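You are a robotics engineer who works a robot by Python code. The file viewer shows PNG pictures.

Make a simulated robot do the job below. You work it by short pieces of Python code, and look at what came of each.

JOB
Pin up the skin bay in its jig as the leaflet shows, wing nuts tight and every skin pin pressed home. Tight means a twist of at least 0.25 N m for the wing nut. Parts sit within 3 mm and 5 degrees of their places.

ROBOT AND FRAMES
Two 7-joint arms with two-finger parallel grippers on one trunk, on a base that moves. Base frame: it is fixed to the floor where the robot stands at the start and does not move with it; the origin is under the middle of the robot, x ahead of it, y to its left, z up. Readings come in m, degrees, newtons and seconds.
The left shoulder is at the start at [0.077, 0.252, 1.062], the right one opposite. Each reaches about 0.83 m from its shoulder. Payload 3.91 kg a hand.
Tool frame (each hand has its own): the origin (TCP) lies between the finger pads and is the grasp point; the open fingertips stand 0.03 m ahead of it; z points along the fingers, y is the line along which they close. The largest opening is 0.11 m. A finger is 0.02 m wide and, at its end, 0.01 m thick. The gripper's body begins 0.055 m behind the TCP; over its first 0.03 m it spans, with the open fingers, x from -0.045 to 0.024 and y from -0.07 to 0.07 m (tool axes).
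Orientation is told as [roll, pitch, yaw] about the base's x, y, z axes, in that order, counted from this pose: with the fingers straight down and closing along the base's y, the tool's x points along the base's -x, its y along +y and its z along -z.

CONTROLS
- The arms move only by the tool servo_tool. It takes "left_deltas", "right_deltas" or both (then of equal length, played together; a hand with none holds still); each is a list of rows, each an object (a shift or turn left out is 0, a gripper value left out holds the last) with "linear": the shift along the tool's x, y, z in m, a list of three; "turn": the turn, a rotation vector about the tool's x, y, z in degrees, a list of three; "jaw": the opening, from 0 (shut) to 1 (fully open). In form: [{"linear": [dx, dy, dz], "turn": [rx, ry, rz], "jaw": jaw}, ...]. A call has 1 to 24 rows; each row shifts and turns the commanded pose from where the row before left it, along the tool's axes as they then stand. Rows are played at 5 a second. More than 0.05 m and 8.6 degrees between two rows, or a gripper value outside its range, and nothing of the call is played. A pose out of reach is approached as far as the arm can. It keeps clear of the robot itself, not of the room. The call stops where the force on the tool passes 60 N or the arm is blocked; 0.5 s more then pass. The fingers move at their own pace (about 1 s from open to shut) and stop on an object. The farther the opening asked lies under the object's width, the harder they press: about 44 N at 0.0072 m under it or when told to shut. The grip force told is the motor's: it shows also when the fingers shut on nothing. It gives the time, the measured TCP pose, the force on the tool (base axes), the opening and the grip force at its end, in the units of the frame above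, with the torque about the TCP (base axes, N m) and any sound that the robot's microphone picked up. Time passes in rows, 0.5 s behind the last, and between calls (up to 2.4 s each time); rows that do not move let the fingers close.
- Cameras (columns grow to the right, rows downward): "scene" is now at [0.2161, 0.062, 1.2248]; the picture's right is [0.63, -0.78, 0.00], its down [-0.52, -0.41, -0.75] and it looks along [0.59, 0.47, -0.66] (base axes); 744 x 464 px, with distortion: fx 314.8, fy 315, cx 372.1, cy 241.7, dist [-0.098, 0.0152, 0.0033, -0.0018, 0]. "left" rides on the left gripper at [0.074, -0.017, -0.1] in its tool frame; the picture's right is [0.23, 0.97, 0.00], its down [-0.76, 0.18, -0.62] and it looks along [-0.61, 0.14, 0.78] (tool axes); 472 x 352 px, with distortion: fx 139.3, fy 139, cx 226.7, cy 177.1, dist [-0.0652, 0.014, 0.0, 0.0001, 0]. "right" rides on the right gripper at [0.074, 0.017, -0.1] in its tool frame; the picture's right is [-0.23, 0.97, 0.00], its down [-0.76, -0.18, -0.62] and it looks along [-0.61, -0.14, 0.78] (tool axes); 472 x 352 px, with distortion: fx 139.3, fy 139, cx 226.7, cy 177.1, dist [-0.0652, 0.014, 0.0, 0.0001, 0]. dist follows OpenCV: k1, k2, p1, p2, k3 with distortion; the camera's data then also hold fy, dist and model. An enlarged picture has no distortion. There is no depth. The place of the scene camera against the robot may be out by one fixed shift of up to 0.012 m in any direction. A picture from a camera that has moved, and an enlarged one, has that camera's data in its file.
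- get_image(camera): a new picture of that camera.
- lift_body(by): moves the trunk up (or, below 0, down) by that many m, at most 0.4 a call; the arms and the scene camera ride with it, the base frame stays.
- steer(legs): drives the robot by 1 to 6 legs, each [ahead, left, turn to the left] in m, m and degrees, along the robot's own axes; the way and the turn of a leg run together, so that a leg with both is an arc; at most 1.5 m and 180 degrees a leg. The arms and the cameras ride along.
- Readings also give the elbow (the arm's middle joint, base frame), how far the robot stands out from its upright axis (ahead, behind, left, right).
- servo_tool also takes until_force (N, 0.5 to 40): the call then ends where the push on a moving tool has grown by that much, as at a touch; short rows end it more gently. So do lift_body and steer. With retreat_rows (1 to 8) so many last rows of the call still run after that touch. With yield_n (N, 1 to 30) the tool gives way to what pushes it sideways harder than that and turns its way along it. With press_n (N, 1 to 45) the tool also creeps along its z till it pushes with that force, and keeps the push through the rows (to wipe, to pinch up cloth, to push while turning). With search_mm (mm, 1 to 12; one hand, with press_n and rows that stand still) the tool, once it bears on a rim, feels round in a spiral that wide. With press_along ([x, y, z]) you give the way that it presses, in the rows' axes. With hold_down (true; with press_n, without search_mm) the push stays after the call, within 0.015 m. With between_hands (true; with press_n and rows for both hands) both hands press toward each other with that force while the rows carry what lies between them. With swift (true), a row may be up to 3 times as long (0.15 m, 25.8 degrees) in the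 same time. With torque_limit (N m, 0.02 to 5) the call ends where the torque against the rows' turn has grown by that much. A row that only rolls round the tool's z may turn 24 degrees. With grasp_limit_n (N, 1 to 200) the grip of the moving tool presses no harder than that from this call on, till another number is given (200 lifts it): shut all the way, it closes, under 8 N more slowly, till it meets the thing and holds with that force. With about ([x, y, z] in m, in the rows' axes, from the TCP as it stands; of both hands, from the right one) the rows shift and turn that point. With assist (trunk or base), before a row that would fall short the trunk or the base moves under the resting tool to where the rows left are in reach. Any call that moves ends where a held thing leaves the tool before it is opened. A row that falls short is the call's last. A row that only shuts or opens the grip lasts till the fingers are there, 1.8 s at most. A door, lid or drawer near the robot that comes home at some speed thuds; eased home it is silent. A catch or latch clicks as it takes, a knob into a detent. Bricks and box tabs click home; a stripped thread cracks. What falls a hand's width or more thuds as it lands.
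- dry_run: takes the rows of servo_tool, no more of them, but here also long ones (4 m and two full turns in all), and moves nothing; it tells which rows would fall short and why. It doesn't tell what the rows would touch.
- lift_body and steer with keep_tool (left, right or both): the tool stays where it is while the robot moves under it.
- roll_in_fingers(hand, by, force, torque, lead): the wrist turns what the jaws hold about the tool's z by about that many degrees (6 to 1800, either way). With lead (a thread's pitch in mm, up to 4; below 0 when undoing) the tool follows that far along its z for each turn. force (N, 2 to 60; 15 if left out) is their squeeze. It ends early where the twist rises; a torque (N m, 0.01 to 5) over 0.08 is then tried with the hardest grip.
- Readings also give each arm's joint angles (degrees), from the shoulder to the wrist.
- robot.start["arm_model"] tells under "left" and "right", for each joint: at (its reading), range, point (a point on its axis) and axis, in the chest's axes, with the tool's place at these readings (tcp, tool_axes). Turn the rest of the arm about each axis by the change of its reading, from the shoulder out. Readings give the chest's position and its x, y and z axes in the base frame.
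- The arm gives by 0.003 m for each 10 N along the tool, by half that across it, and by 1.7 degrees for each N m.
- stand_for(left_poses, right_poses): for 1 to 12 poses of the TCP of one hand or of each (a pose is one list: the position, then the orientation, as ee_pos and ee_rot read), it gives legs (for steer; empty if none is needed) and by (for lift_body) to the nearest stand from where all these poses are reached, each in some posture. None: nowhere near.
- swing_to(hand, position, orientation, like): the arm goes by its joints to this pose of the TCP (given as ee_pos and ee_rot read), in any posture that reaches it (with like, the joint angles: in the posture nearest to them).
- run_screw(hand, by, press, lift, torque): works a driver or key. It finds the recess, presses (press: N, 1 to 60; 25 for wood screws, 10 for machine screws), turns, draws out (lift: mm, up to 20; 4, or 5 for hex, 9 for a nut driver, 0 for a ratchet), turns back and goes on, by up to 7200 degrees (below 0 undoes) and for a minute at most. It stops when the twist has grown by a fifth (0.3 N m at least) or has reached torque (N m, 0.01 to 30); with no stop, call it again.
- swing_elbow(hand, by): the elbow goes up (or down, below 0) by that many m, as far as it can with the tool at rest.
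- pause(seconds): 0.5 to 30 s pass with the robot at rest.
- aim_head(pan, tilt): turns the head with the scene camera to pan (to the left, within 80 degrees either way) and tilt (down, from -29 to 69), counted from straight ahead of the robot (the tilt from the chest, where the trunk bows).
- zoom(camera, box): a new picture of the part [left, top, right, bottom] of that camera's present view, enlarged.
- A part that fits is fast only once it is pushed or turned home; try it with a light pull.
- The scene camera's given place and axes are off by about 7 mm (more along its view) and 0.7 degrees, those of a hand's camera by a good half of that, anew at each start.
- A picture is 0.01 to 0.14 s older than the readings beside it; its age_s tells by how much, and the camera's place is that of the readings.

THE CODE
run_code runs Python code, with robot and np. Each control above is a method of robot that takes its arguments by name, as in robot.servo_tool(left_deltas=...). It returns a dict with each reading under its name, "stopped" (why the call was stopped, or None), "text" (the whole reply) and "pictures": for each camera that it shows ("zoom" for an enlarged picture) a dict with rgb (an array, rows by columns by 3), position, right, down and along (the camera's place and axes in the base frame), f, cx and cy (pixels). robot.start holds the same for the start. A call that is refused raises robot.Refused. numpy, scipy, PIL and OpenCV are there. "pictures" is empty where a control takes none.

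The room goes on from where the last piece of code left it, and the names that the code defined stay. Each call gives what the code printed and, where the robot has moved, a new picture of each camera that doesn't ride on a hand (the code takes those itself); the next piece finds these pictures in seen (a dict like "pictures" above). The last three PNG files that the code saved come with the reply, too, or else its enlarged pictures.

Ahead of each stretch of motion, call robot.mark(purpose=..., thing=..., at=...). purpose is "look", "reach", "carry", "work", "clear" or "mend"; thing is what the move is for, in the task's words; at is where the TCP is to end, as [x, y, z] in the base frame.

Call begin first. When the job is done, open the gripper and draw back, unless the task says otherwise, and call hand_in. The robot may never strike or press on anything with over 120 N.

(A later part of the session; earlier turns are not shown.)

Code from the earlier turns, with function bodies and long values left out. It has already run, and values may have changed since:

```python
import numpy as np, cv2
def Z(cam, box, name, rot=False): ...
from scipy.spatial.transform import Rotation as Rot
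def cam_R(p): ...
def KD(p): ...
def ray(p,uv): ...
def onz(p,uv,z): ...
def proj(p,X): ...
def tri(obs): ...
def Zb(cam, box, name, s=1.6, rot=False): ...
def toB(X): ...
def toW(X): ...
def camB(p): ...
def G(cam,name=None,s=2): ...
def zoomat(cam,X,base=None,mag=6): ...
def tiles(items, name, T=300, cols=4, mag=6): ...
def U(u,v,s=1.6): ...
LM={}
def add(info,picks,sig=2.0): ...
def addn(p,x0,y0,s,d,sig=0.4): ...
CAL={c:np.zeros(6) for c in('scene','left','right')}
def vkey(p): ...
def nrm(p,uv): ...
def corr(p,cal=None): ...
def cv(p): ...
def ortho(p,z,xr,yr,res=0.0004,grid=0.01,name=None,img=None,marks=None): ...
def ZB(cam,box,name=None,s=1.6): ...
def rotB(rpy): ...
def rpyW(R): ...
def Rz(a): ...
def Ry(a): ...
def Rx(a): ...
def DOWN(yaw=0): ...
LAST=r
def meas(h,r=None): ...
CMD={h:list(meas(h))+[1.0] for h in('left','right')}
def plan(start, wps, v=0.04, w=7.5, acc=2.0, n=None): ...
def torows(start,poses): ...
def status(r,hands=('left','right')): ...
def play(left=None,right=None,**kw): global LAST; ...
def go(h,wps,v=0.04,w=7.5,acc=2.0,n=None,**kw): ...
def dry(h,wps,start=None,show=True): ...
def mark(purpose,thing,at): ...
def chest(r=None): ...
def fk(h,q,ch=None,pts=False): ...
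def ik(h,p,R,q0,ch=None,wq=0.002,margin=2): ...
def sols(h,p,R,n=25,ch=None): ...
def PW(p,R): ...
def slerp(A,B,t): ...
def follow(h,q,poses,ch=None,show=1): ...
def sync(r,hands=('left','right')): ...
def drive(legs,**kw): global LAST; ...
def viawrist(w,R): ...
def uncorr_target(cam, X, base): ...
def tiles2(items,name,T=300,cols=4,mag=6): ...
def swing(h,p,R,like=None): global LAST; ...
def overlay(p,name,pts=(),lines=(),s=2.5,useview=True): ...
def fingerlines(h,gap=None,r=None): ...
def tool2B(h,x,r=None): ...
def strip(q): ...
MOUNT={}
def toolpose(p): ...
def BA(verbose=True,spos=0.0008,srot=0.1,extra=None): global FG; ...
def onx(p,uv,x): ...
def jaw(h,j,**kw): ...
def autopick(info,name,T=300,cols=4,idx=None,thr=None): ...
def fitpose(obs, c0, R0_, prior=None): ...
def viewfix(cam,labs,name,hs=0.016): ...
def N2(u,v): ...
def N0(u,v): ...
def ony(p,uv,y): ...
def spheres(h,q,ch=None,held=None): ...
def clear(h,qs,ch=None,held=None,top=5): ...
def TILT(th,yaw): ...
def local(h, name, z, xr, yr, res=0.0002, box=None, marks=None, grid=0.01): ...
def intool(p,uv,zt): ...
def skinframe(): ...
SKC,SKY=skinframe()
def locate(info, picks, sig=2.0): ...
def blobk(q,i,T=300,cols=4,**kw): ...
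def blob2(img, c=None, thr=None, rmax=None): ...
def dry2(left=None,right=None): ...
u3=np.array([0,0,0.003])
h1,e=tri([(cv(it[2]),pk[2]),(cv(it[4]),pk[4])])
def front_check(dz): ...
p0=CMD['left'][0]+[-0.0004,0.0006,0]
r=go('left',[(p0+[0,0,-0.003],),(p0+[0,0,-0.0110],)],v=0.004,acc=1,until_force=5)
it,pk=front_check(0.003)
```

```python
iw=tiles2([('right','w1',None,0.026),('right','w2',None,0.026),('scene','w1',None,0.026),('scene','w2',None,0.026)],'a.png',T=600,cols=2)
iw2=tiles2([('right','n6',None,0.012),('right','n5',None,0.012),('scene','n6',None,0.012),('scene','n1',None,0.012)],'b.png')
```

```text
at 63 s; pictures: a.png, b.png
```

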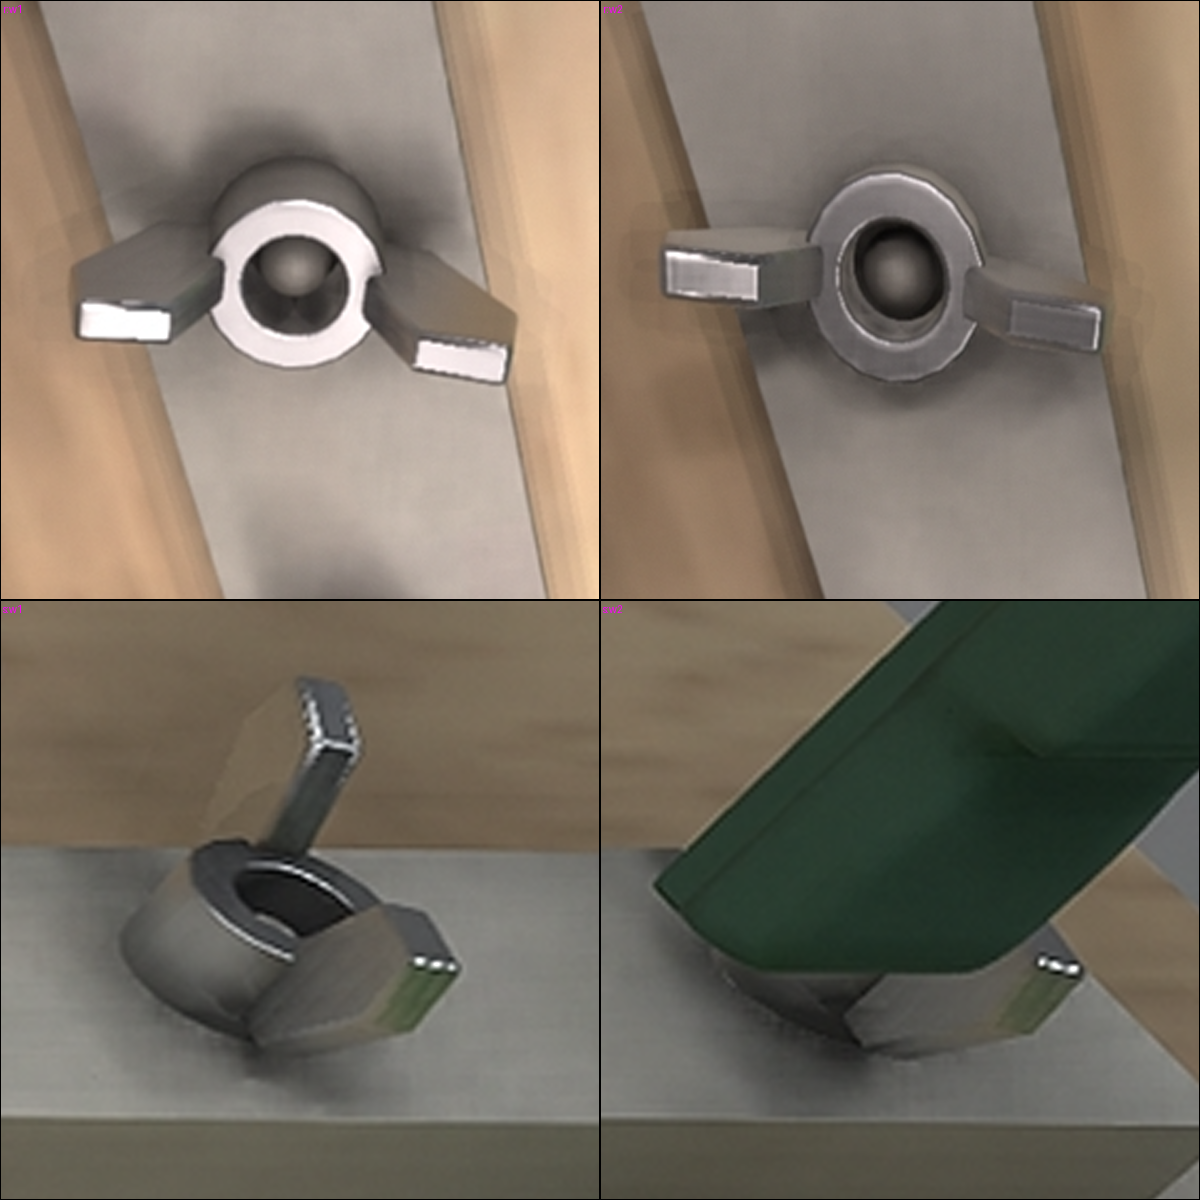

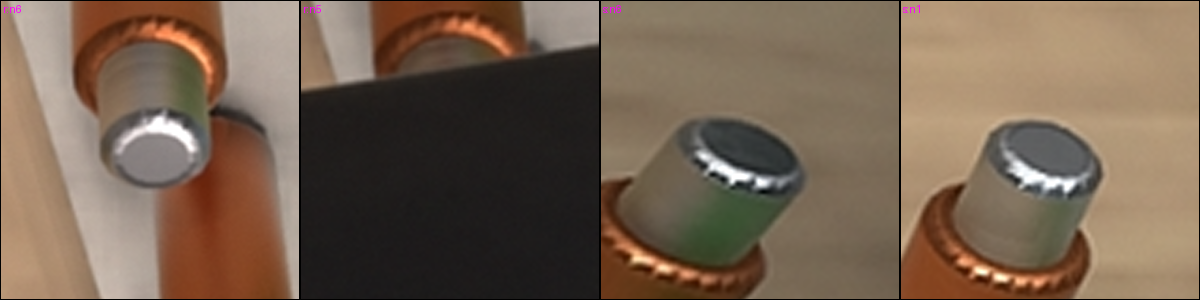

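```python
add(iw,{0:(296,285),1:(894,276),2:(298,903)},sig=3); add(iw2,{0:(154,158),2:(747,147),3:(1045,146)},sig=2.5)
BA(verbose=['w1','w2','n6'])
a,b=cv(iw[0]),cv(iw[2])
tipF,e=tri([(a,(505,366)),(b,(437,965))]); print('front tip top',tipF,e)
tipB,e=tri([(a,(79,320)),(b,(313,680))]); print('back tip top',tipB,e)
print('inner top',tri([(a,(415,357)),(b,(400,907))]),tri([(a,(170,325)),(b,(335,748))]))
print('front tip low',tri([(a,(516,325)),(b,(392,1030))]))
def vertical_z(p,uv,xy):
    o,d=ray(p,uv); t=((np.array(xy[:2])-o[:2])@d[:2])/(d[:2]@d[:2]); return o+t*d
print('tip low z',vertical_z(b,(392,1030),tipF))
zt=(tipF[2]+tipB[2])/2
for nm,q,u1,u2 in (('w1',a,(505,366),(79,320)),('w2',cv(iw[1]),(1100,330),(665,272))):
    f_,b_=onz(q,u1,zt),onz(q,u2,zt); d=b_-f_; print(nm,'span',np.linalg.norm(d),'dir',np.degrees(np.arctan2(d[1],d[0])),'mid',(f_+b_)/2,LM[nm])
print('hub',np.linalg.norm(onz(a,(296,199),LM['w1'][2])-onz(a,(296,367),LM['w1'][2])),'bore',np.linalg.norm(onz(a,(240,285),LM['w1'][2])-onz(a,(351,285),LM['w1'][2])))
print('rack front edge',tri([(a,(500,350)),(b,(300,1120))]), [onx(b,(300,1120),x) for x in(0.636,0.638)],[onz(a,(470,200),z) for z in (0.82,0.824)],[onz(a,(100,200),z) for z in (0.82,0.824)])
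```

```text
rms 0.4 cost 43.6 [] finger [0.0095 0.0007 0.0292]
scene [-0.7 -7.9 -8.9] [ 0.97 -0.15 -0.31] sd [0.7 0.7 0.7] [0.07 0.06 0.05]
left [0.6 3.8 6. ] [-0.32 -0.06  0.26] sd [0.3 0.6 0.7] [0.15 0.08 0.07]
right [0.2 0.8 1.4] [-0.02 -0.1   0.18] sd [0.3 0.6 0.8] [0.12 0.09 0.08]
n6 [ 0.6532 -0.5283  0.8643] [0.5 0.6 0.7]
w1 [ 0.653  -0.5785  0.8322] [0.6 0.6 0.8]
w2 [ 0.6532 -0.6337  0.8322] [0.6 0.8 0.8]
front tip top [ 0.6365 -0.5724  0.8428] [0.1, 0.1]
back tip top [ 0.6698 -0.5841  0.8426] [0.0, 0.0]
inner top (array([ 0.6436, -0.5745,  0.8421]), [0.1, 0.1]) (array([ 0.6627, -0.5817,  0.8417]), [0.2, 0.2])
front tip low (array([ 0.6351, -0.5723,  0.8359]), [0.0, 0.0])
tip low z [ 0.6356 -0.573   0.8354]
w1 span 0.0352574276758585 dir -19.864525067576594 mid [ 0.6532 -0.5782  0.8427] [ 0.653  -0.5785  0.8322]
w2 span 0.035245589622901835 dir -19.801230812042196 mid [ 0.6532 -0.6333  0.8427] [ 0.6532 -0.6337  0.8322]
hub 0.015442575735184785 bore 0.009567950006834176
rack front edge (array([ 0.6347, -0.5675,  0.8277]), [2.5, 2.5]) [array([ 0.636 , -0.5734,  0.8231]), array([ 0.638 , -0.5762,  0.8208])] [array([ 0.6371, -0.5775,  0.82  ]), array([ 0.6371, -0.5791,  0.824 ])] [array([ 0.6696, -0.5851,  0.82  ]), array([ 0.6688, -0.5866,  0.824 ])]
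at 63 s; pictures: none, as the robot has not moved
```

```python
def true_pose(h):
    p=G(h); q=cv(p); R=cam_R(q)@(MOUNT[h][1]@Rot.from_rotvec(CAL[h][3:]).as_matrix()).T
    return q['position']-R@(MOUNT[h][0]+MOUNT[h][1]@CAL[h][:3]),R
OFF={'right':true_pose('right')[0]-CMD['right'][0],'left':true_pose('left')[0]-CMD['left'][0]}; print(OFF)
mark("clear","front stringer",[0.463,0.36,0.96])
r=jaw('left',0.13)
WY=70.2
gW=np.array([0.6531,-0.5784,0.861])-OFF['right']
psL=plan(CMD['left'],[(CMD['left'][0]+[0,0.003,0.045],Rz(-4)@CMD['left'][1]),([0.49,0.15,0.965],DOWN(5)),([0.463,0.36,0.96],DOWN(-89),0.17)],v=0.04,w=8.3,acc=1.5)
psR=plan(CMD['right'],[(gW+[0,0,0.018],DOWN(WY),0.43),(gW,)],v=0.008,w=5)
clear('left',follow('left',np.array(LAST['left_joint angles']),psL,show=0))
if dry2(left=psL,right=psR):
    mark("reach","wing nut",gW); r=play(left=psL,right=psR)
    if r['stopped']: sync(r)
iw=tiles2([('right','w1',None,0.04),('scene','w1',None,0.04)],'a.png',T=600,cols=2)
```

```text
{'right': array([-0.0007, -0.001 ,  0.0001]), 'left': array([-0.0006, -0.0006, -0.0003])}
t 63.2 stopped: None
left pos [ 0.5224 -0.0696  0.8848] -cmd [-0.  -0.2  0.1] rot-cmd [ 0.  -0.2  0.1] F [ 0.2 -0.2 -0.2] M [ 0.01 -0.01  0.  ] gap 0.0143 grip 0.0 q [131.5, 14.4, -99.7, 98.4, 98.1, -81.4, 172.7] elb [0.452 0.228 1.116]
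  > left joints allow a turn about the tool's z of: [340.0, 0.0]
  > stops so far: 1
clearance [(('fork', 'cam'), 133, 23), (('white', 'body'), 163, 0), (('white', 'cam'), 164, 0), (('fork', 'ring'), 178, 23), (('fork', 'body'), 180, 23)]
24 every row is in reach
t 68.6 stopped: None
left pos [0.4642 0.3606 0.9597] -cmd [ 1.2  0.6 -0.3] rot-cmd [-0.1  0.2 -0.2] F [-0.6  0.1 -0.2] M [ 0.   -0.03  0.01] gap 0.0183 grip 0.0 q [127.6, 82.5, -81.8, 114.9, 96.8, -102.4, -56.1] elb [0.199 0.499 1.081]
right pos [ 0.6545 -0.5767  0.8611] -cmd [0.7 0.7 0.2] rot-cmd [-0.1  0.  -0.1] F [-0.4 -0.2  0.2] M [-0.02 -0.01  0.  ] gap 0.0471 grip 0.0 q [114.1, 54.1, -79.3, 61.2, 83.8, -91.7, -63.3] elb [ 0.345 -0.584  1.047]
  > left joints allow a turn about the tool's z of: [110.0, -220.0]
  > right joints allow a turn about the tool's z of: [230.0, -100.0]
  > stops so far: 1
at 69 s; pictures: scene, a.png
```

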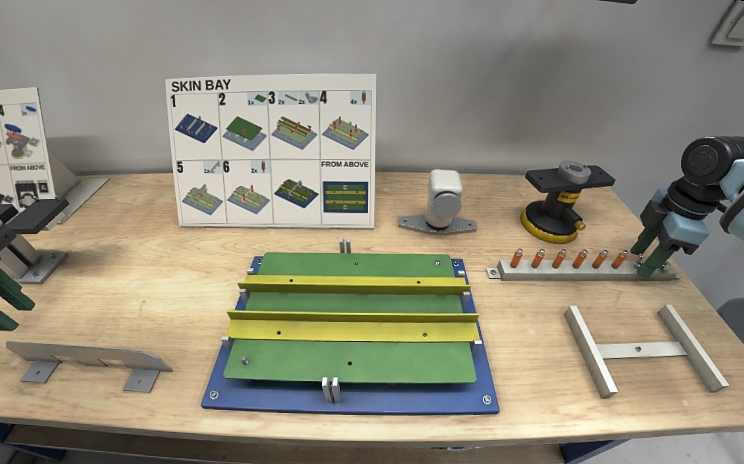

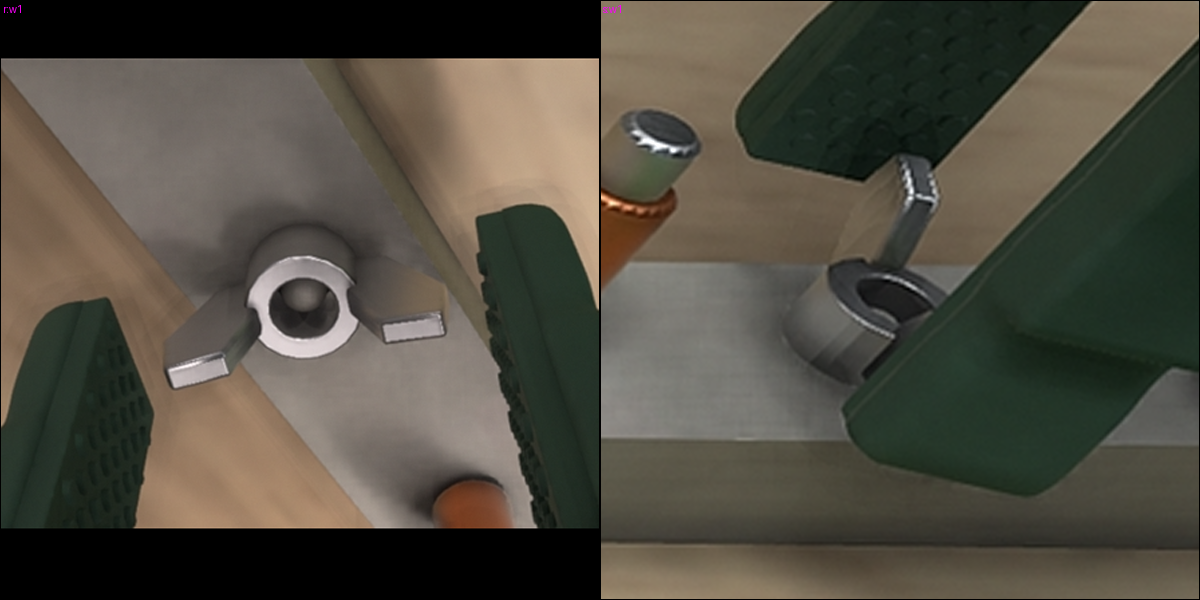

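```python
for zt in (0.028,0.029,0.030):
    f_,b_=intool(iw[0],(444,324),zt-0.0105),intool(iw[0],(168,381),zt-0.0105)
    print(zt,'hub',intool(iw[0],(304,307),zt)*1000,'tips mid',(f_+b_)*500,'span',np.linalg.norm(f_-b_)*1000,'ang',np.degrees(np.arctan2((f_-b_)[0],(f_-b_)[1])))
```

```text
0.028 hub [ 2.1222  0.4908 28.    ] tips mid [ 1.5447  0.265  17.5   ] span 35.62673129870188 ang 0.1941618601614954
0.029 hub [ 1.5713  0.361  29.    ] tips mid [ 0.9395  0.1217 18.5   ] span 35.93058229525978 ang 0.19416186016148623
0.03 hub [ 1.0204  0.2312 30.    ] tips mid [ 0.3343 -0.0217 19.5   ] span 36.23443329181768 ang 0.19416186016149928
at 69 s; pictures: none, as the robot has not moved
```

```python
R_=CMD['right'][1]; p0=CMD['right'][0]+R_@[0.0015,0.0002,0]
r=play(right=[(p0,R_,0.40),(p0,R_,0.34),(p0,R_,0.30)])
r=jaw('right',0.0)
iw=tiles2([('right','w1',None,0.025)],'a.png',T=600,cols=2)
```

```text
t 70.1 stopped: None
right pos [ 0.6531 -0.5783  0.8604] -cmd [-0.   0.4 -0.5] rot-cmd [ 0.   0.  -0.1] F [ 0.4  0.1 -0.9] M [ 0.05  0.01 -0.04] gap 0.0368 grip 21.9 q [114.0, 54.5, -79.2, 61.5, 83.8, -91.7, -63.4] elb [ 0.344 -0.579  1.046]
  > right joints allow a turn about the tool's z of: [230.0, -100.0]
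  > stops so far: 1
t 70.7 stopped: None
right pos [ 0.6531 -0.5783  0.8604] -cmd [-0.   0.4 -0.5] rot-cmd [ 0.   0.  -0.1] F [ 0.1 -0.3  0. ] M [-0.01 -0.02  0.02] gap 0.0363 grip 42.3 q [114.0, 54.5, -79.2, 61.5, 83.8, -91.7, -63.4] elb [ 0.344 -0.579  1.046]
  > right joints allow a turn about the tool's z of: [230.0, -100.0]
  > stops so far: 1
at 71 s; pictures: scene, a.png
```

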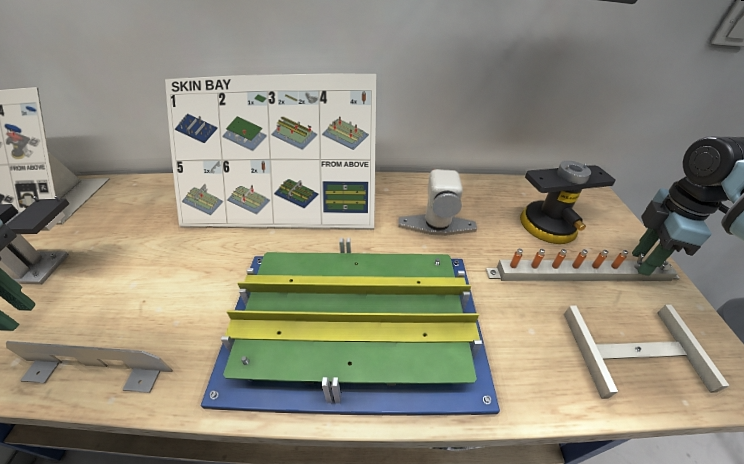

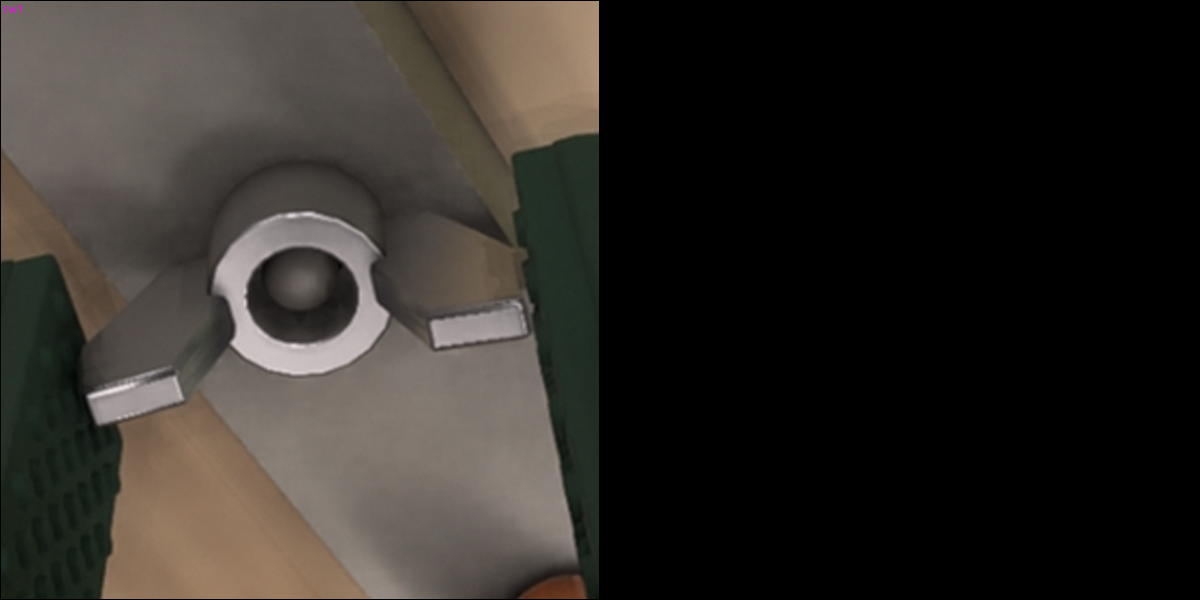

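```python
ZN=0.0285
f_,b_=intool(iw[0],(526,316),ZN-0.0105),intool(iw[0],(93,412),ZN-0.0105); NT=intool(iw[0],(302,294),ZN)
print('hub',NT*1000,'tips mid',(f_+b_)*500,'span',np.linalg.norm(f_-b_)*1000)
sR=LM['sR'].copy(); Y0=208
hov=sR+[0,0,0.018+0.0385]-OFF['right']
p0=CMD['right'][0]
psR=plan(CMD['right'],[(p0+[0,0,0.025],),(p0+[-0.005,0.03,0.07],DOWN(90)),([0.635,-0.36,0.95],DOWN(150)),(hov+[0,-0.02,0.015],DOWN(Y0-6)),(hov,DOWN(Y0))],v=0.035,w=8.3,acc=1.5)
qs=follow('right',np.array(LAST['right_joint angles']),psR,show=5); clear('right',qs)
if dry2(right=psR):
    mark("carry","wing nut",sR+[0,0,0.037]); r=play(right=psR)
    if r['stopped']: sync(r,['right'])
R8=G('right','a.png')
iw=tiles2([('right','sR',sR+[0,0,0.012],0.025),('scene','sR',sR+[0,0,0.012],0.025)],'b.png',T=600,cols=2)
```

```text
hub [ 0.9633 -0.0667 28.5   ] tips mid [ 0.5543  0.0997 18.    ] span 35.29994730410758
0 [ 0.653 -0.579  0.872] [115.  55. -79.  61.  84. -93. -64.] e 0.0 elb [ 0.34 -0.58  1.05] wr [ 0.65 -0.58  1.06]
5 [ 0.643 -0.504  0.94 ] [ 121.   54.  -78.   74.   86. -101.  -87.] e 0.0 elb [ 0.35 -0.58  1.07] wr [ 0.64 -0.5   1.13]
10 [ 0.635 -0.364  0.95 ] [ 122.   44.  -78.   85.   89. -102. -108.] e 0.0 elb [ 0.39 -0.54  1.08] wr [ 0.64 -0.36  1.14]
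15 [ 0.636 -0.241  0.938] [ 122.   29.  -79.   83.   88. -100. -136.] e 0.0 elb [ 0.43 -0.47  1.07] wr [ 0.64 -0.24  1.13]
18 [ 0.636 -0.183  0.914] [ 120.   22.  -81.   80.   87.  -98. -150.] e 0.0 elb [ 0.45 -0.42  1.06] wr [ 0.64 -0.18  1.1 ]
clearance [(('polplate', 'body'), 32, 0), (('white', 'body'), 59, 18), (('white', 'cam'), 64, 18), (('white', 'finger'), 66, 18), (('polplate', 'ring'), 67, 0)]
19 every row is in reach
t 74.9 stopped: None
right pos [ 0.6362 -0.1833  0.914 ] -cmd [ 0.1 -0.4  0. ] rot-cmd [ 0.3  0.1 -0.1] F [ 0.1 -0.6 -0.1] M [-0.03  0.03 -0.01] gap 0.0363 grip 42.7 q [121.5, 21.6, -80.5, 79.4, 87.7, -98.6, -150.0] elb [ 0.451 -0.421  1.058]
  > right joints allow a turn about the tool's z of: [320.0, -20.0]
  > stops so far: 1
at 75 s; pictures: scene, a.png, b.png
```

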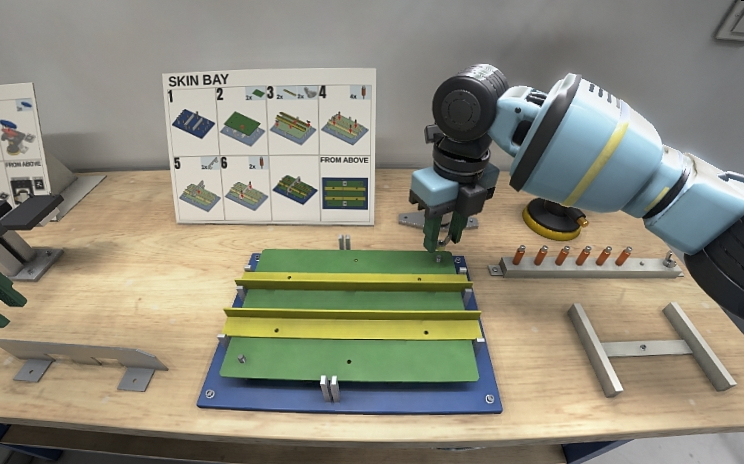

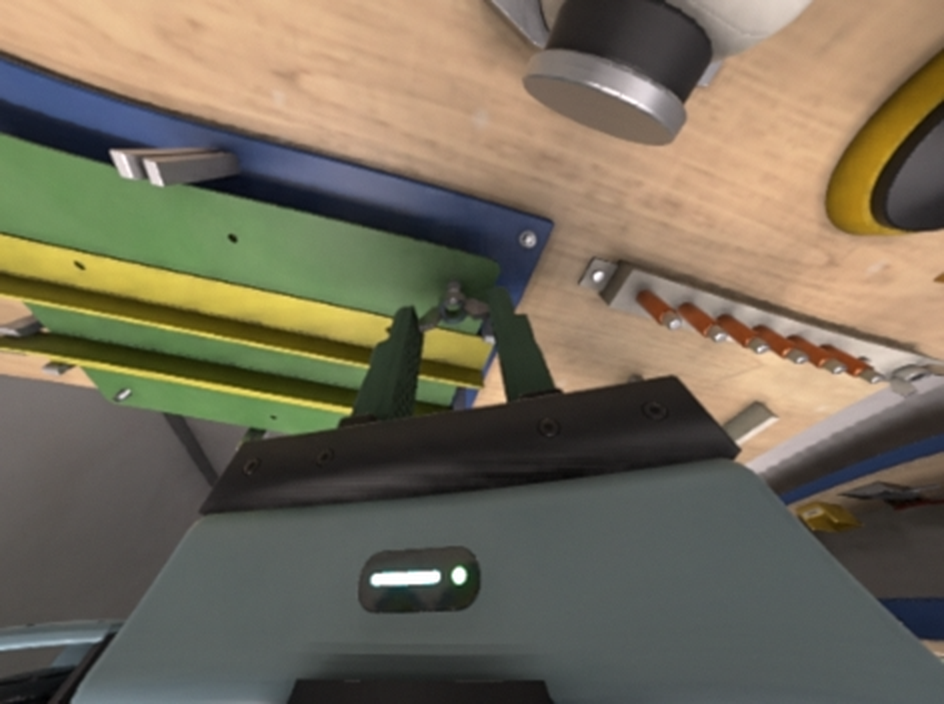

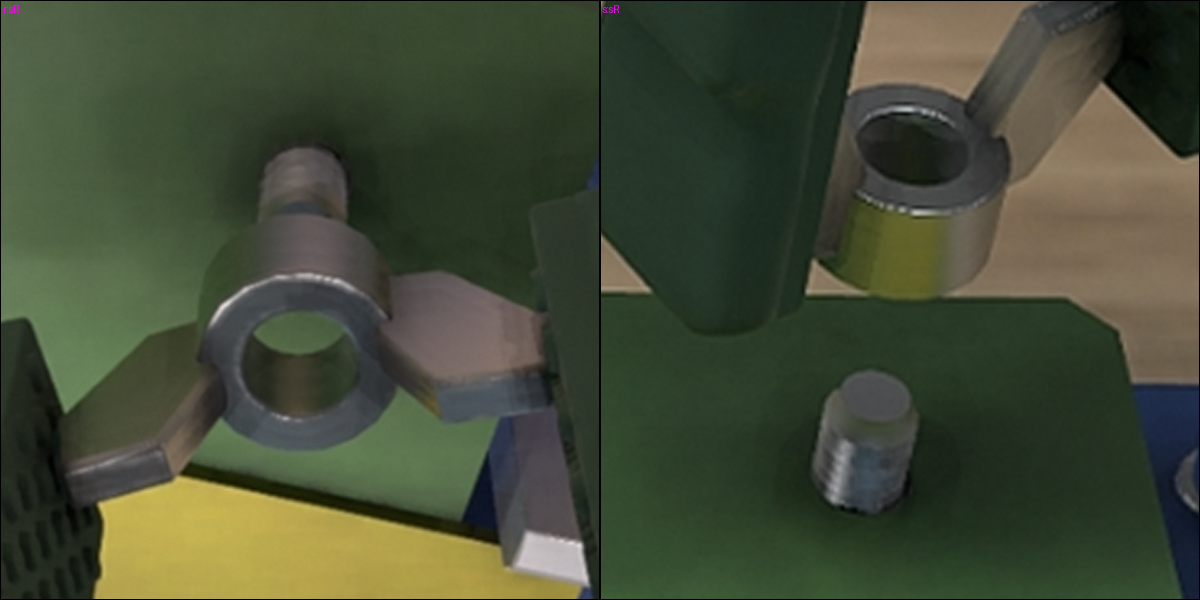

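```python
it=tiles2([('right',n,None,0.012) for n in['JkB','cBR','n1','gLB']]+[('scene',n,None,0.012) for n in['JkF','JkB','sR','gRB']]+[('scene','gRF',LM['JkRF']+u3,0.012),('scene','gLF',LM['JkLF']+u3,0.012),('scene','gLB',None,0.012),('scene','sL',None,0.012)],'a.png')
pk=autopick(it,'a.png',idx=[0,3,4,5,7,8,9,10]); print({k:np.round(v,1) for k,v in pk.items()})
```

```text
{0: array([152.6, 141.1]), 3: array([1051. ,  139.5]), 4: array([146.4, 450.4]), 5: array([447.3, 449.3]), 7: array([1046.8,  448. ]), 8: array([148.5, 745.7]), 9: array([448. , 751.1]), 10: array([743.4, 747.9])}
at 75 s; pictures: a.png
```

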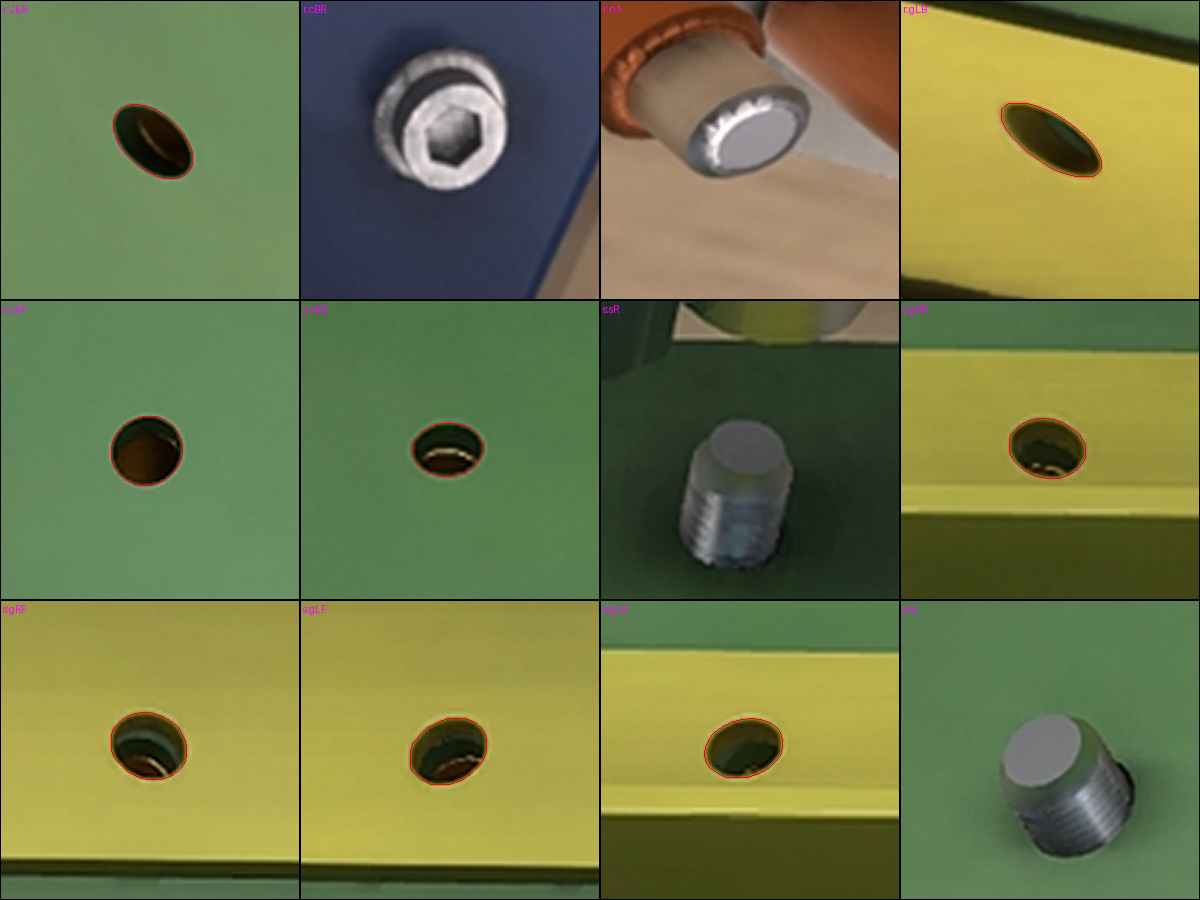

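```python
locate(it,{0:pk[0],1:(454,136),2:(757,140),3:pk[3]}); locate(it,{4:pk[4],5:pk[5],6:(747,446),7:pk[7],10:pk[10],11:(1042,750)})
LM['gRF']=onz(cv(it[8]),pk[8],SKC[2]+0.003); LM['gLF']=onz(cv(it[9]),pk[9],SKC[2]+0.003); print('front',(LM['gRF']-LM['JkRF'])*1000,(LM['gLF']-LM['JkLF'])*1000)
hub,e=tri([(cv(iw[0]),(302,365)),(cv(iw[1]),(913,146))]); print('hub-stud',(hub-LM['sR'])*1000,e)
tp,tR_=true_pose('right'); print('tool',tp,'-cmd',(tp-CMD['right'][0])*1000,'hub in tool',tR_.T@(hub-tp)*1000, Rot.from_matrix(tR_@CMD['right'][1].T).as_rotvec(degrees=True))
```

```text
view right [-0.2  0.6  0.2] [-0.06 -0.03  0.01] res [-0.5 -0.8  0.4  1.  -0.1 -0.5  0.2  0.4]
view scene [0.2 0.3 0.6] [0.01 0.01 0.01] res [-0.2 -0.2 -0.9 -0.8  0.3  0.7  0.2 -0.1  0.2  0.2  0.4  0.2]
front [ 0.3382 -0.1069  2.9309] [-0.0956 -0.3425  2.9424]
hub-stud [ 1.9129  0.693  27.7176] [0.2, 0.2]
tool [ 0.6367 -0.1839  0.9137] -cmd [ 0.6522 -0.942  -0.2936] hub in tool [ 0.7813 -0.1366 28.4054] [ 0.3453  0.1342 -0.1747]
at 75 s; pictures: none, as the robot has not moved
```

```python
p0=CMD['right'][0]+[-0.0019,-0.0006,0]; Rn=Ry(-0.1)@Rx(-0.3)@CMD['right'][1]
r=go('right',[(p0+[0,0,-0.010],Rn),(p0+[0,0,-0.016],),(p0+[0,0,-0.023],)],v=0.003,acc=1,until_force=3)
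if r['stopped']: sync(r,['right'])
iw=tiles2([('right','sR',sR+[0,0,0.004],0.025),('scene','sR',sR+[0,0,0.004],0.025)],'b.png',T=600,cols=2)
```

```text
t 77.0 stopped: None
right pos [ 0.6339 -0.1829  0.8908] -cmd [-0.3  0.7 -0.2] rot-cmd [ 0.1  0.2 -0.2] F [-1.6  0.4 -0.1] M [-0.09 -0.02  0.  ] gap 0.0363 grip 42.9 q [119.5, 21.9, -81.3, 80.5, 86.0, -97.2, -149.6] elb [ 0.45  -0.428  1.046]
  > right joints allow a turn about the tool's z of: [320.0, -20.0]
  > stops so far: 1
at 77 s; pictures: scene, b.png
```

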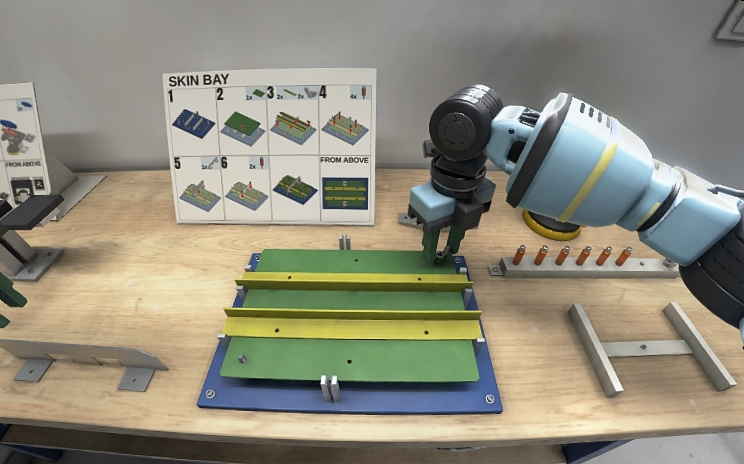

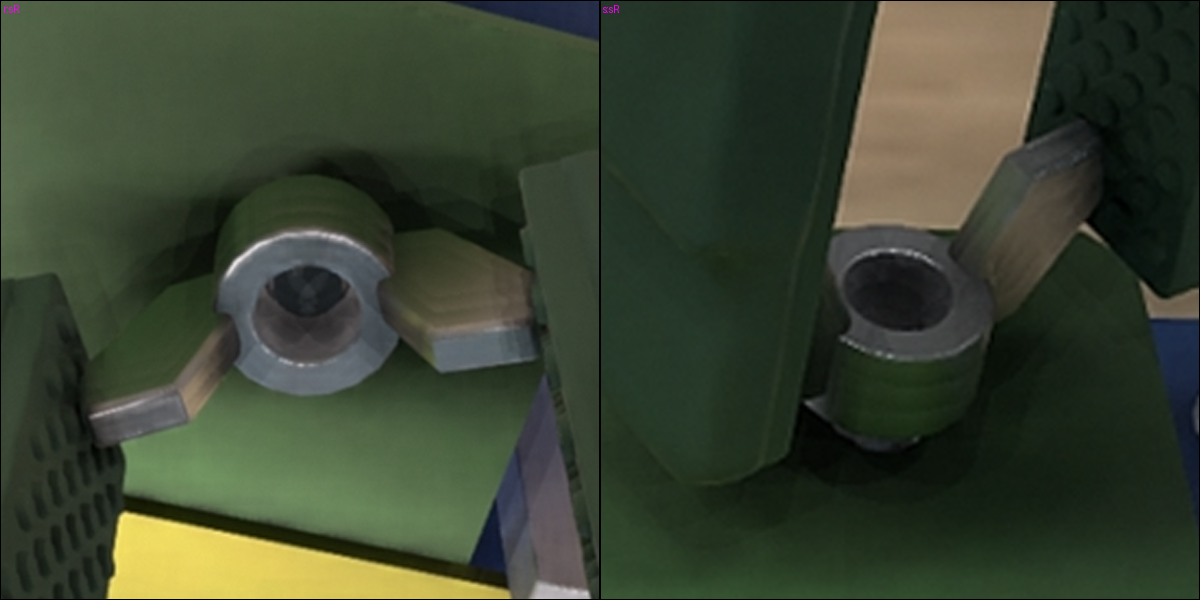

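```python
hub,e=tri([(corr(iw[0]),(307,314)),(corr(iw[1]),(898,290))]); print('hub-stud',(hub-LM['sR'])*1000,e)
p0=CMD['right'][0].copy()
r=go('right',[(p0+[-0.0002,0,-0.003],)],v=0.0007,acc=0.5,until_force=3)
if r['stopped']: sync(r,['right'])
iw=tiles2([('right','sR',sR+[0,0,0.004],0.025),('scene','sR',sR+[0,0,0.004],0.025)],'b.png',T=600,cols=2)
```

```text
hub-stud [-0.2141 -0.132   5.4768] [0.5, 0.5]
t 78.3 stopped: stopped in row 4 (right hand): the force on the tool changed by as much as was asked; the commanded pose now lies on the row's line, as far along as the tool got
right pos [ 0.6339 -0.1829  0.8908] -cmd [-0.1  0.7  2.8] rot-cmd [ 0.   0.2 -0.2] F [ 0.3 -0.1 -0.4] M [-0.01 -0.01  0.01] gap 0.0363 grip 42.3 q [119.5, 21.9, -81.3, 80.5, 85.9, -97.3, -149.5] elb [ 0.45  -0.428  1.046]
  > right joints allow a turn about the tool's z of: [320.0, -20.0]
  > stops so far: 1
  > stopped in row 4 (right hand): the force on the tool changed by as much as was asked; the commanded pose now lies on the row's line, as far along as the tool got
at 78 s; pictures: scene, b.png
```

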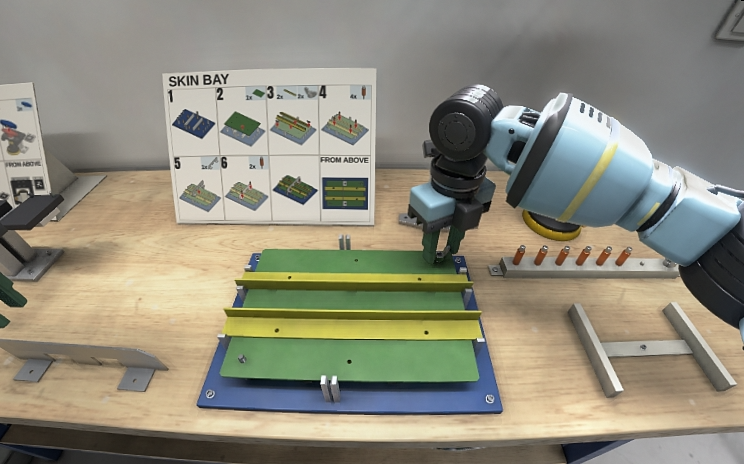

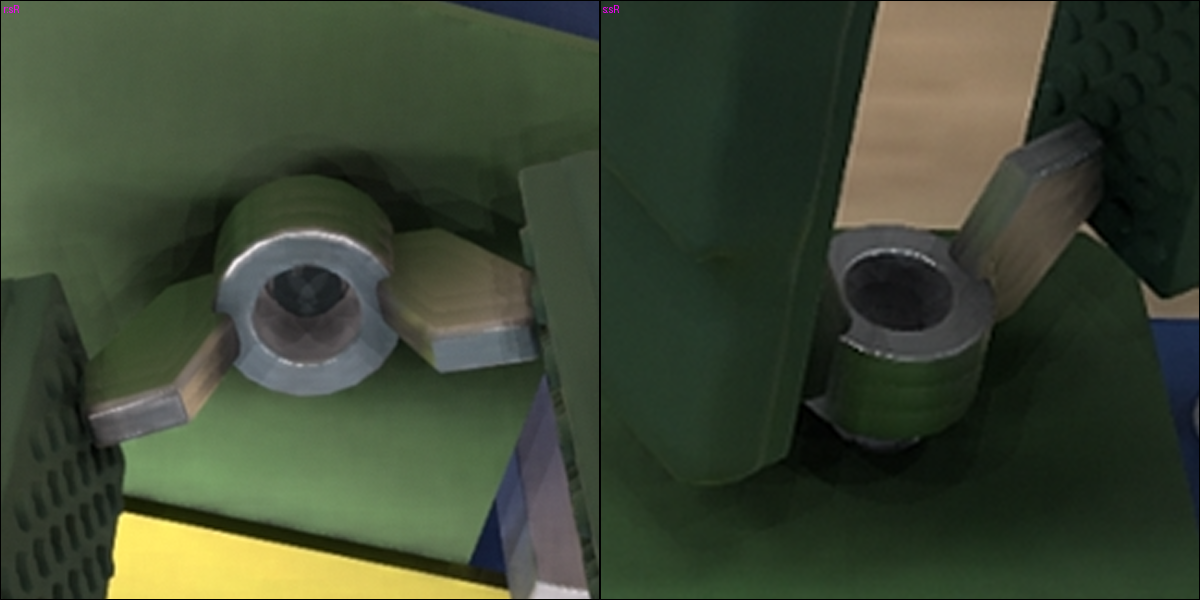

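```python
CMD['right'][0]=p0.copy(); CMD['right'][1]=Rn
def roll(h,ang,about=None,dz=0.0,step=22,jaws=None,**kw):
    global LAST
    n=int(np.ceil(abs(ang)/step)); rows=[{'turn':[0,0,ang/n]} for i in range(n)]
    if dz: 
        for w in rows: w['linear']=[0,0,dz/n]
    for i,j in (jaws or {}).items(): rows[i]['jaw']=j
    if about is not None: kw['about']=[float(x) for x in about]
    r=robot.servo_tool(**{h+'_deltas':rows},**kw); LAST=r
    p,R,j=CMD[h]; a=np.zeros(3) if about is None else np.array(about); R2=R@Rz(ang)
    CMD[h]=[p+R@a-R2@a+R[:,2]*dz,R2,list(jaws.values())[-1] if jaws else j]
    status(r,[h]); return r
mark("work","wing nut",sR+[0,0,0.029])
AB=[0.0008,-0.0001,0.028]
try: r=roll('right',310,about=AB,press_n=3,torque_limit=0.3)
except robot.Refused as e: print('refused',e)
iw=tiles2([('right','sR',sR+[0,0,0.004],0.025),('scene','sR',sR+[0,0,0.004],0.025)],'b.png',T=600,cols=2)
```

```text
t 82.4 stopped: None
right pos [ 0.6352 -0.1838  0.8909] -cmd [ 0.4  0.1 -0.1] rot-cmd [ 0.2  0.2 -0.4] F [-3.7 -0.4  2.4] M [-0.01  0.01  0.02] gap 0.0363 grip 42.7 q [102.2, 15.1, -53.3, 80.2, 63.0, -115.3, 155.2] elb [ 0.442 -0.392  0.96 ]
  > right joints allow a turn about the tool's z of: [10.0, -330.0]
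  > stops so far: 1
at 82 s; pictures: scene, b.png
```

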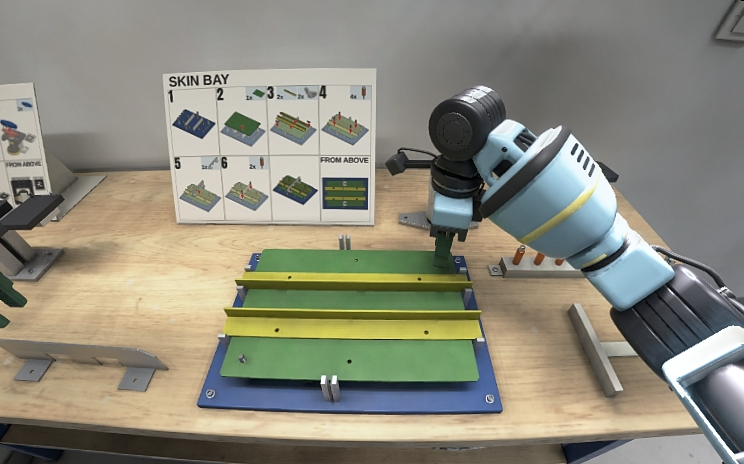

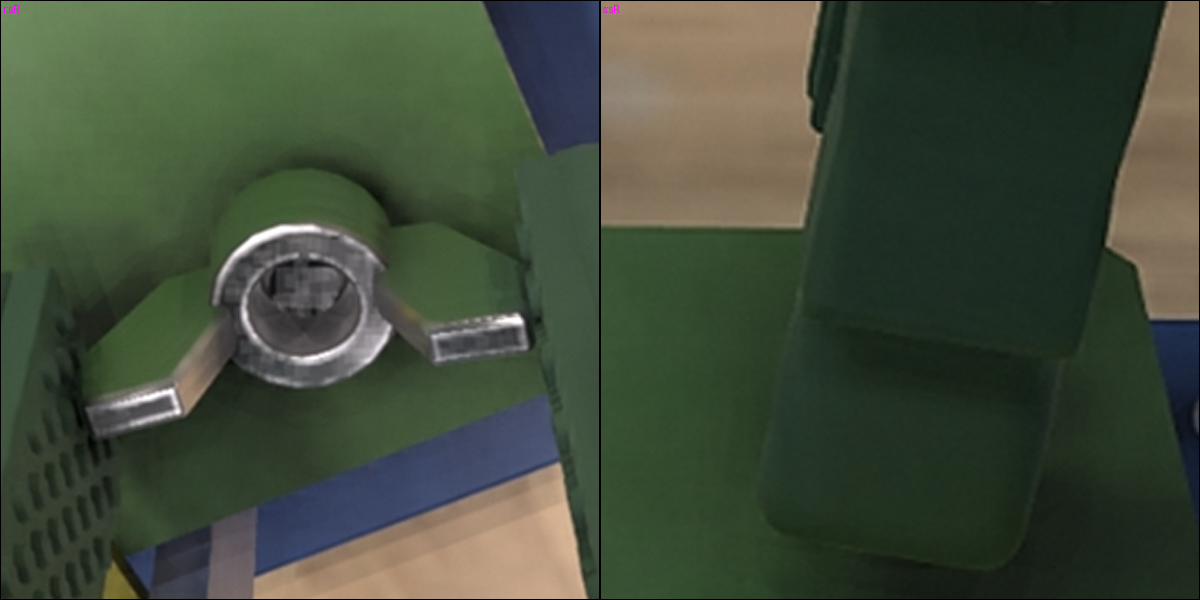

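```python
def stroke(fwd=180,back=180,step=22.5,tl=0.3,pitch=0.00125):
    global LAST
    h='right'; nb=int(np.ceil(back/23)); nf=int(np.ceil(fwd/step))
    rows=([{'jaw':0.42}]+[{'turn':[0,0,-back/nb]} for i in range(nb)]+[{'jaw':0.0}] if back else [])+[{'turn':[0,0,fwd/nf],'linear':[0,0,pitch*fwd/360/nf]} for i in range(nf)]
    r=robot.servo_tool(right_deltas=rows,about=[float(x) for x in AB],torque_limit=tl); LAST=r
    p,R,j=CMD[h]; a=np.array(AB); R2=R@Rz(fwd-back)
    CMD[h]=[p+R@a-R2@a+R[:,2]*pitch*fwd/360,R2,0.0]
    if r['stopped']: CMD[h][1]=meas(h)[1]
    status(r,[h]); return r
CMD['right'][0][2]-=0.0005
r=stroke(120)
if not r['stopped']: r=stroke(180)
iw=tiles2([('right','sR',sR+[0,0,0.003],0.025),('scene','sR',sR+[0,0,0.003],0.025),('scene','JkB',None,0.025),('right','cBR',None,0.025)],'b.png',T=600,cols=2)
```

```text
t 87.2 stopped: None
right pos [ 0.6365 -0.1835  0.8897] -cmd [ 1.   0.1 -0.4] rot-cmd [-0.1  0.2  0.1] F [-2.3 -0.1  1.6] M [0.01 0.13 0.06] gap 0.0363 grip 44.1 q [114.8, 20.8, -74.7, 79.8, 80.5, -101.4, 99.4] elb [ 0.448 -0.421  1.026]
  > right joints allow a turn about the tool's z of: [70.0, -270.0]
  > stops so far: 1
t 92.1 stopped: None
right pos [ 0.6348 -0.1836  0.889 ] -cmd [-0.7 -0.  -0.5] rot-cmd [0.4 0.2 0. ] F [-5.3  0.6  0.7] M [0.16 0.1  0.04] gap 0.0363 grip 44.1 q [115.6, 21.1, -75.4, 80.3, 81.5, -100.8, 99.9] elb [ 0.45  -0.426  1.026]
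  > right joints allow a turn about the tool's z of: [70.0, -270.0]
  > stops so far: 1
at 92 s; pictures: scene, b.png
```

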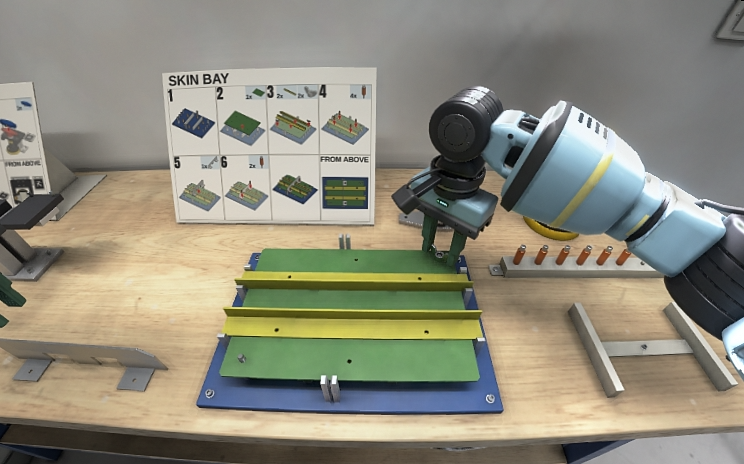

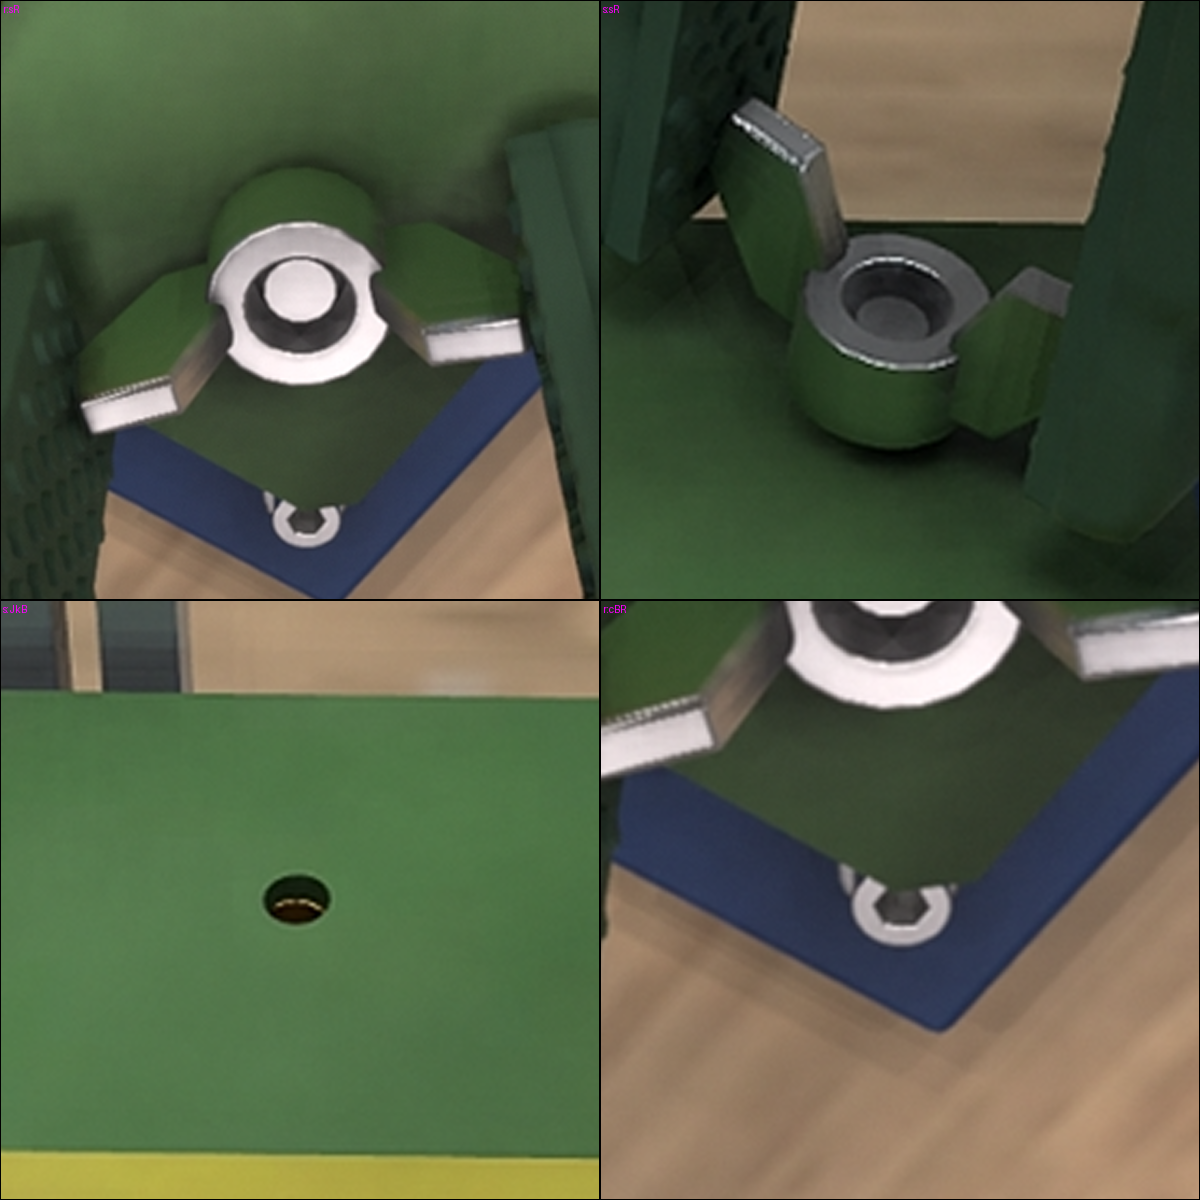

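```python
locate(iw,{2:(297,899)})
print('scene hub z',vertical_z(cv(iw[1]),(897,298),sR)-sR,'stud',vertical_z(cv(iw[1]),(892,323),sR)-sR)
def depth_in_bore(p,rim,top,z0=0.0284):
    a=intool(p,rim,z0); b0=intool(p,top,z0); b1=intool(p,top,z0+0.001); v=(b1-b0)[:2]
    print('rim in tool',(a*1000).round(1),'stud below rim mm',round(float((a-b0)[:2]@v/(v@v)),2))
depth_in_bore(iw[0],(300,305),(300,290))
```

```text
view scene [0.1 0.  0. ] [-0.    0.01 -0.  ] res [0. 0.]
scene hub z [0.     0.     0.0031] stud [-0.     -0.      0.0001]
rim in tool [-1.4 -0.2 28.4] stud below rim mm 2.48
at 92 s; pictures: none, as the robot has not moved
```

```python
def back(ang=180,shift=(0,0,0)):
    global LAST
    h='right'; p,R,j=CMD[h]; nb=int(np.ceil(ang/23))
    rows=[{'jaw':0.42}]
    if np.linalg.norm(shift)>0: rows.append({'linear':[float(x) for x in R.T@np.array(shift)]})
    rows+=[{'turn':[0,0,-ang/nb]} for i in range(nb)]
    r=robot.servo_tool(right_deltas=rows); LAST=r; CMD[h]=[p+np.array(shift),R@Rz(-ang),0.42]; status(r,[h]); return r
p_,R_,_=CMD['right']
r=back(180,R_@np.array([0.0004,0,0]))
iw=tiles2([('right','sR',sR+[0,0,0.003],0.025),('scene','sR',sR+[0,0,0.003],0.025)],'b.png',T=600,cols=2)
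```

```text
t 95.4 stopped: None
right pos [ 0.6361 -0.1835  0.8893] -cmd [ 0.8 -0.2 -0.2] rot-cmd [ 0.3 -0.   0.1] F [ 0.2 -0.6  0.2] M [ 0.04  0.04 -0.01] gap 0.0465 grip 0.0 q [118.3, 21.7, -79.7, 80.3, 84.4, -97.9, -80.1] elb [ 0.448 -0.425  1.038]
  > right joints allow a turn about the tool's z of: [250.0, -90.0]
  > stops so far: 1
at 95 s; pictures: scene, b.png
```

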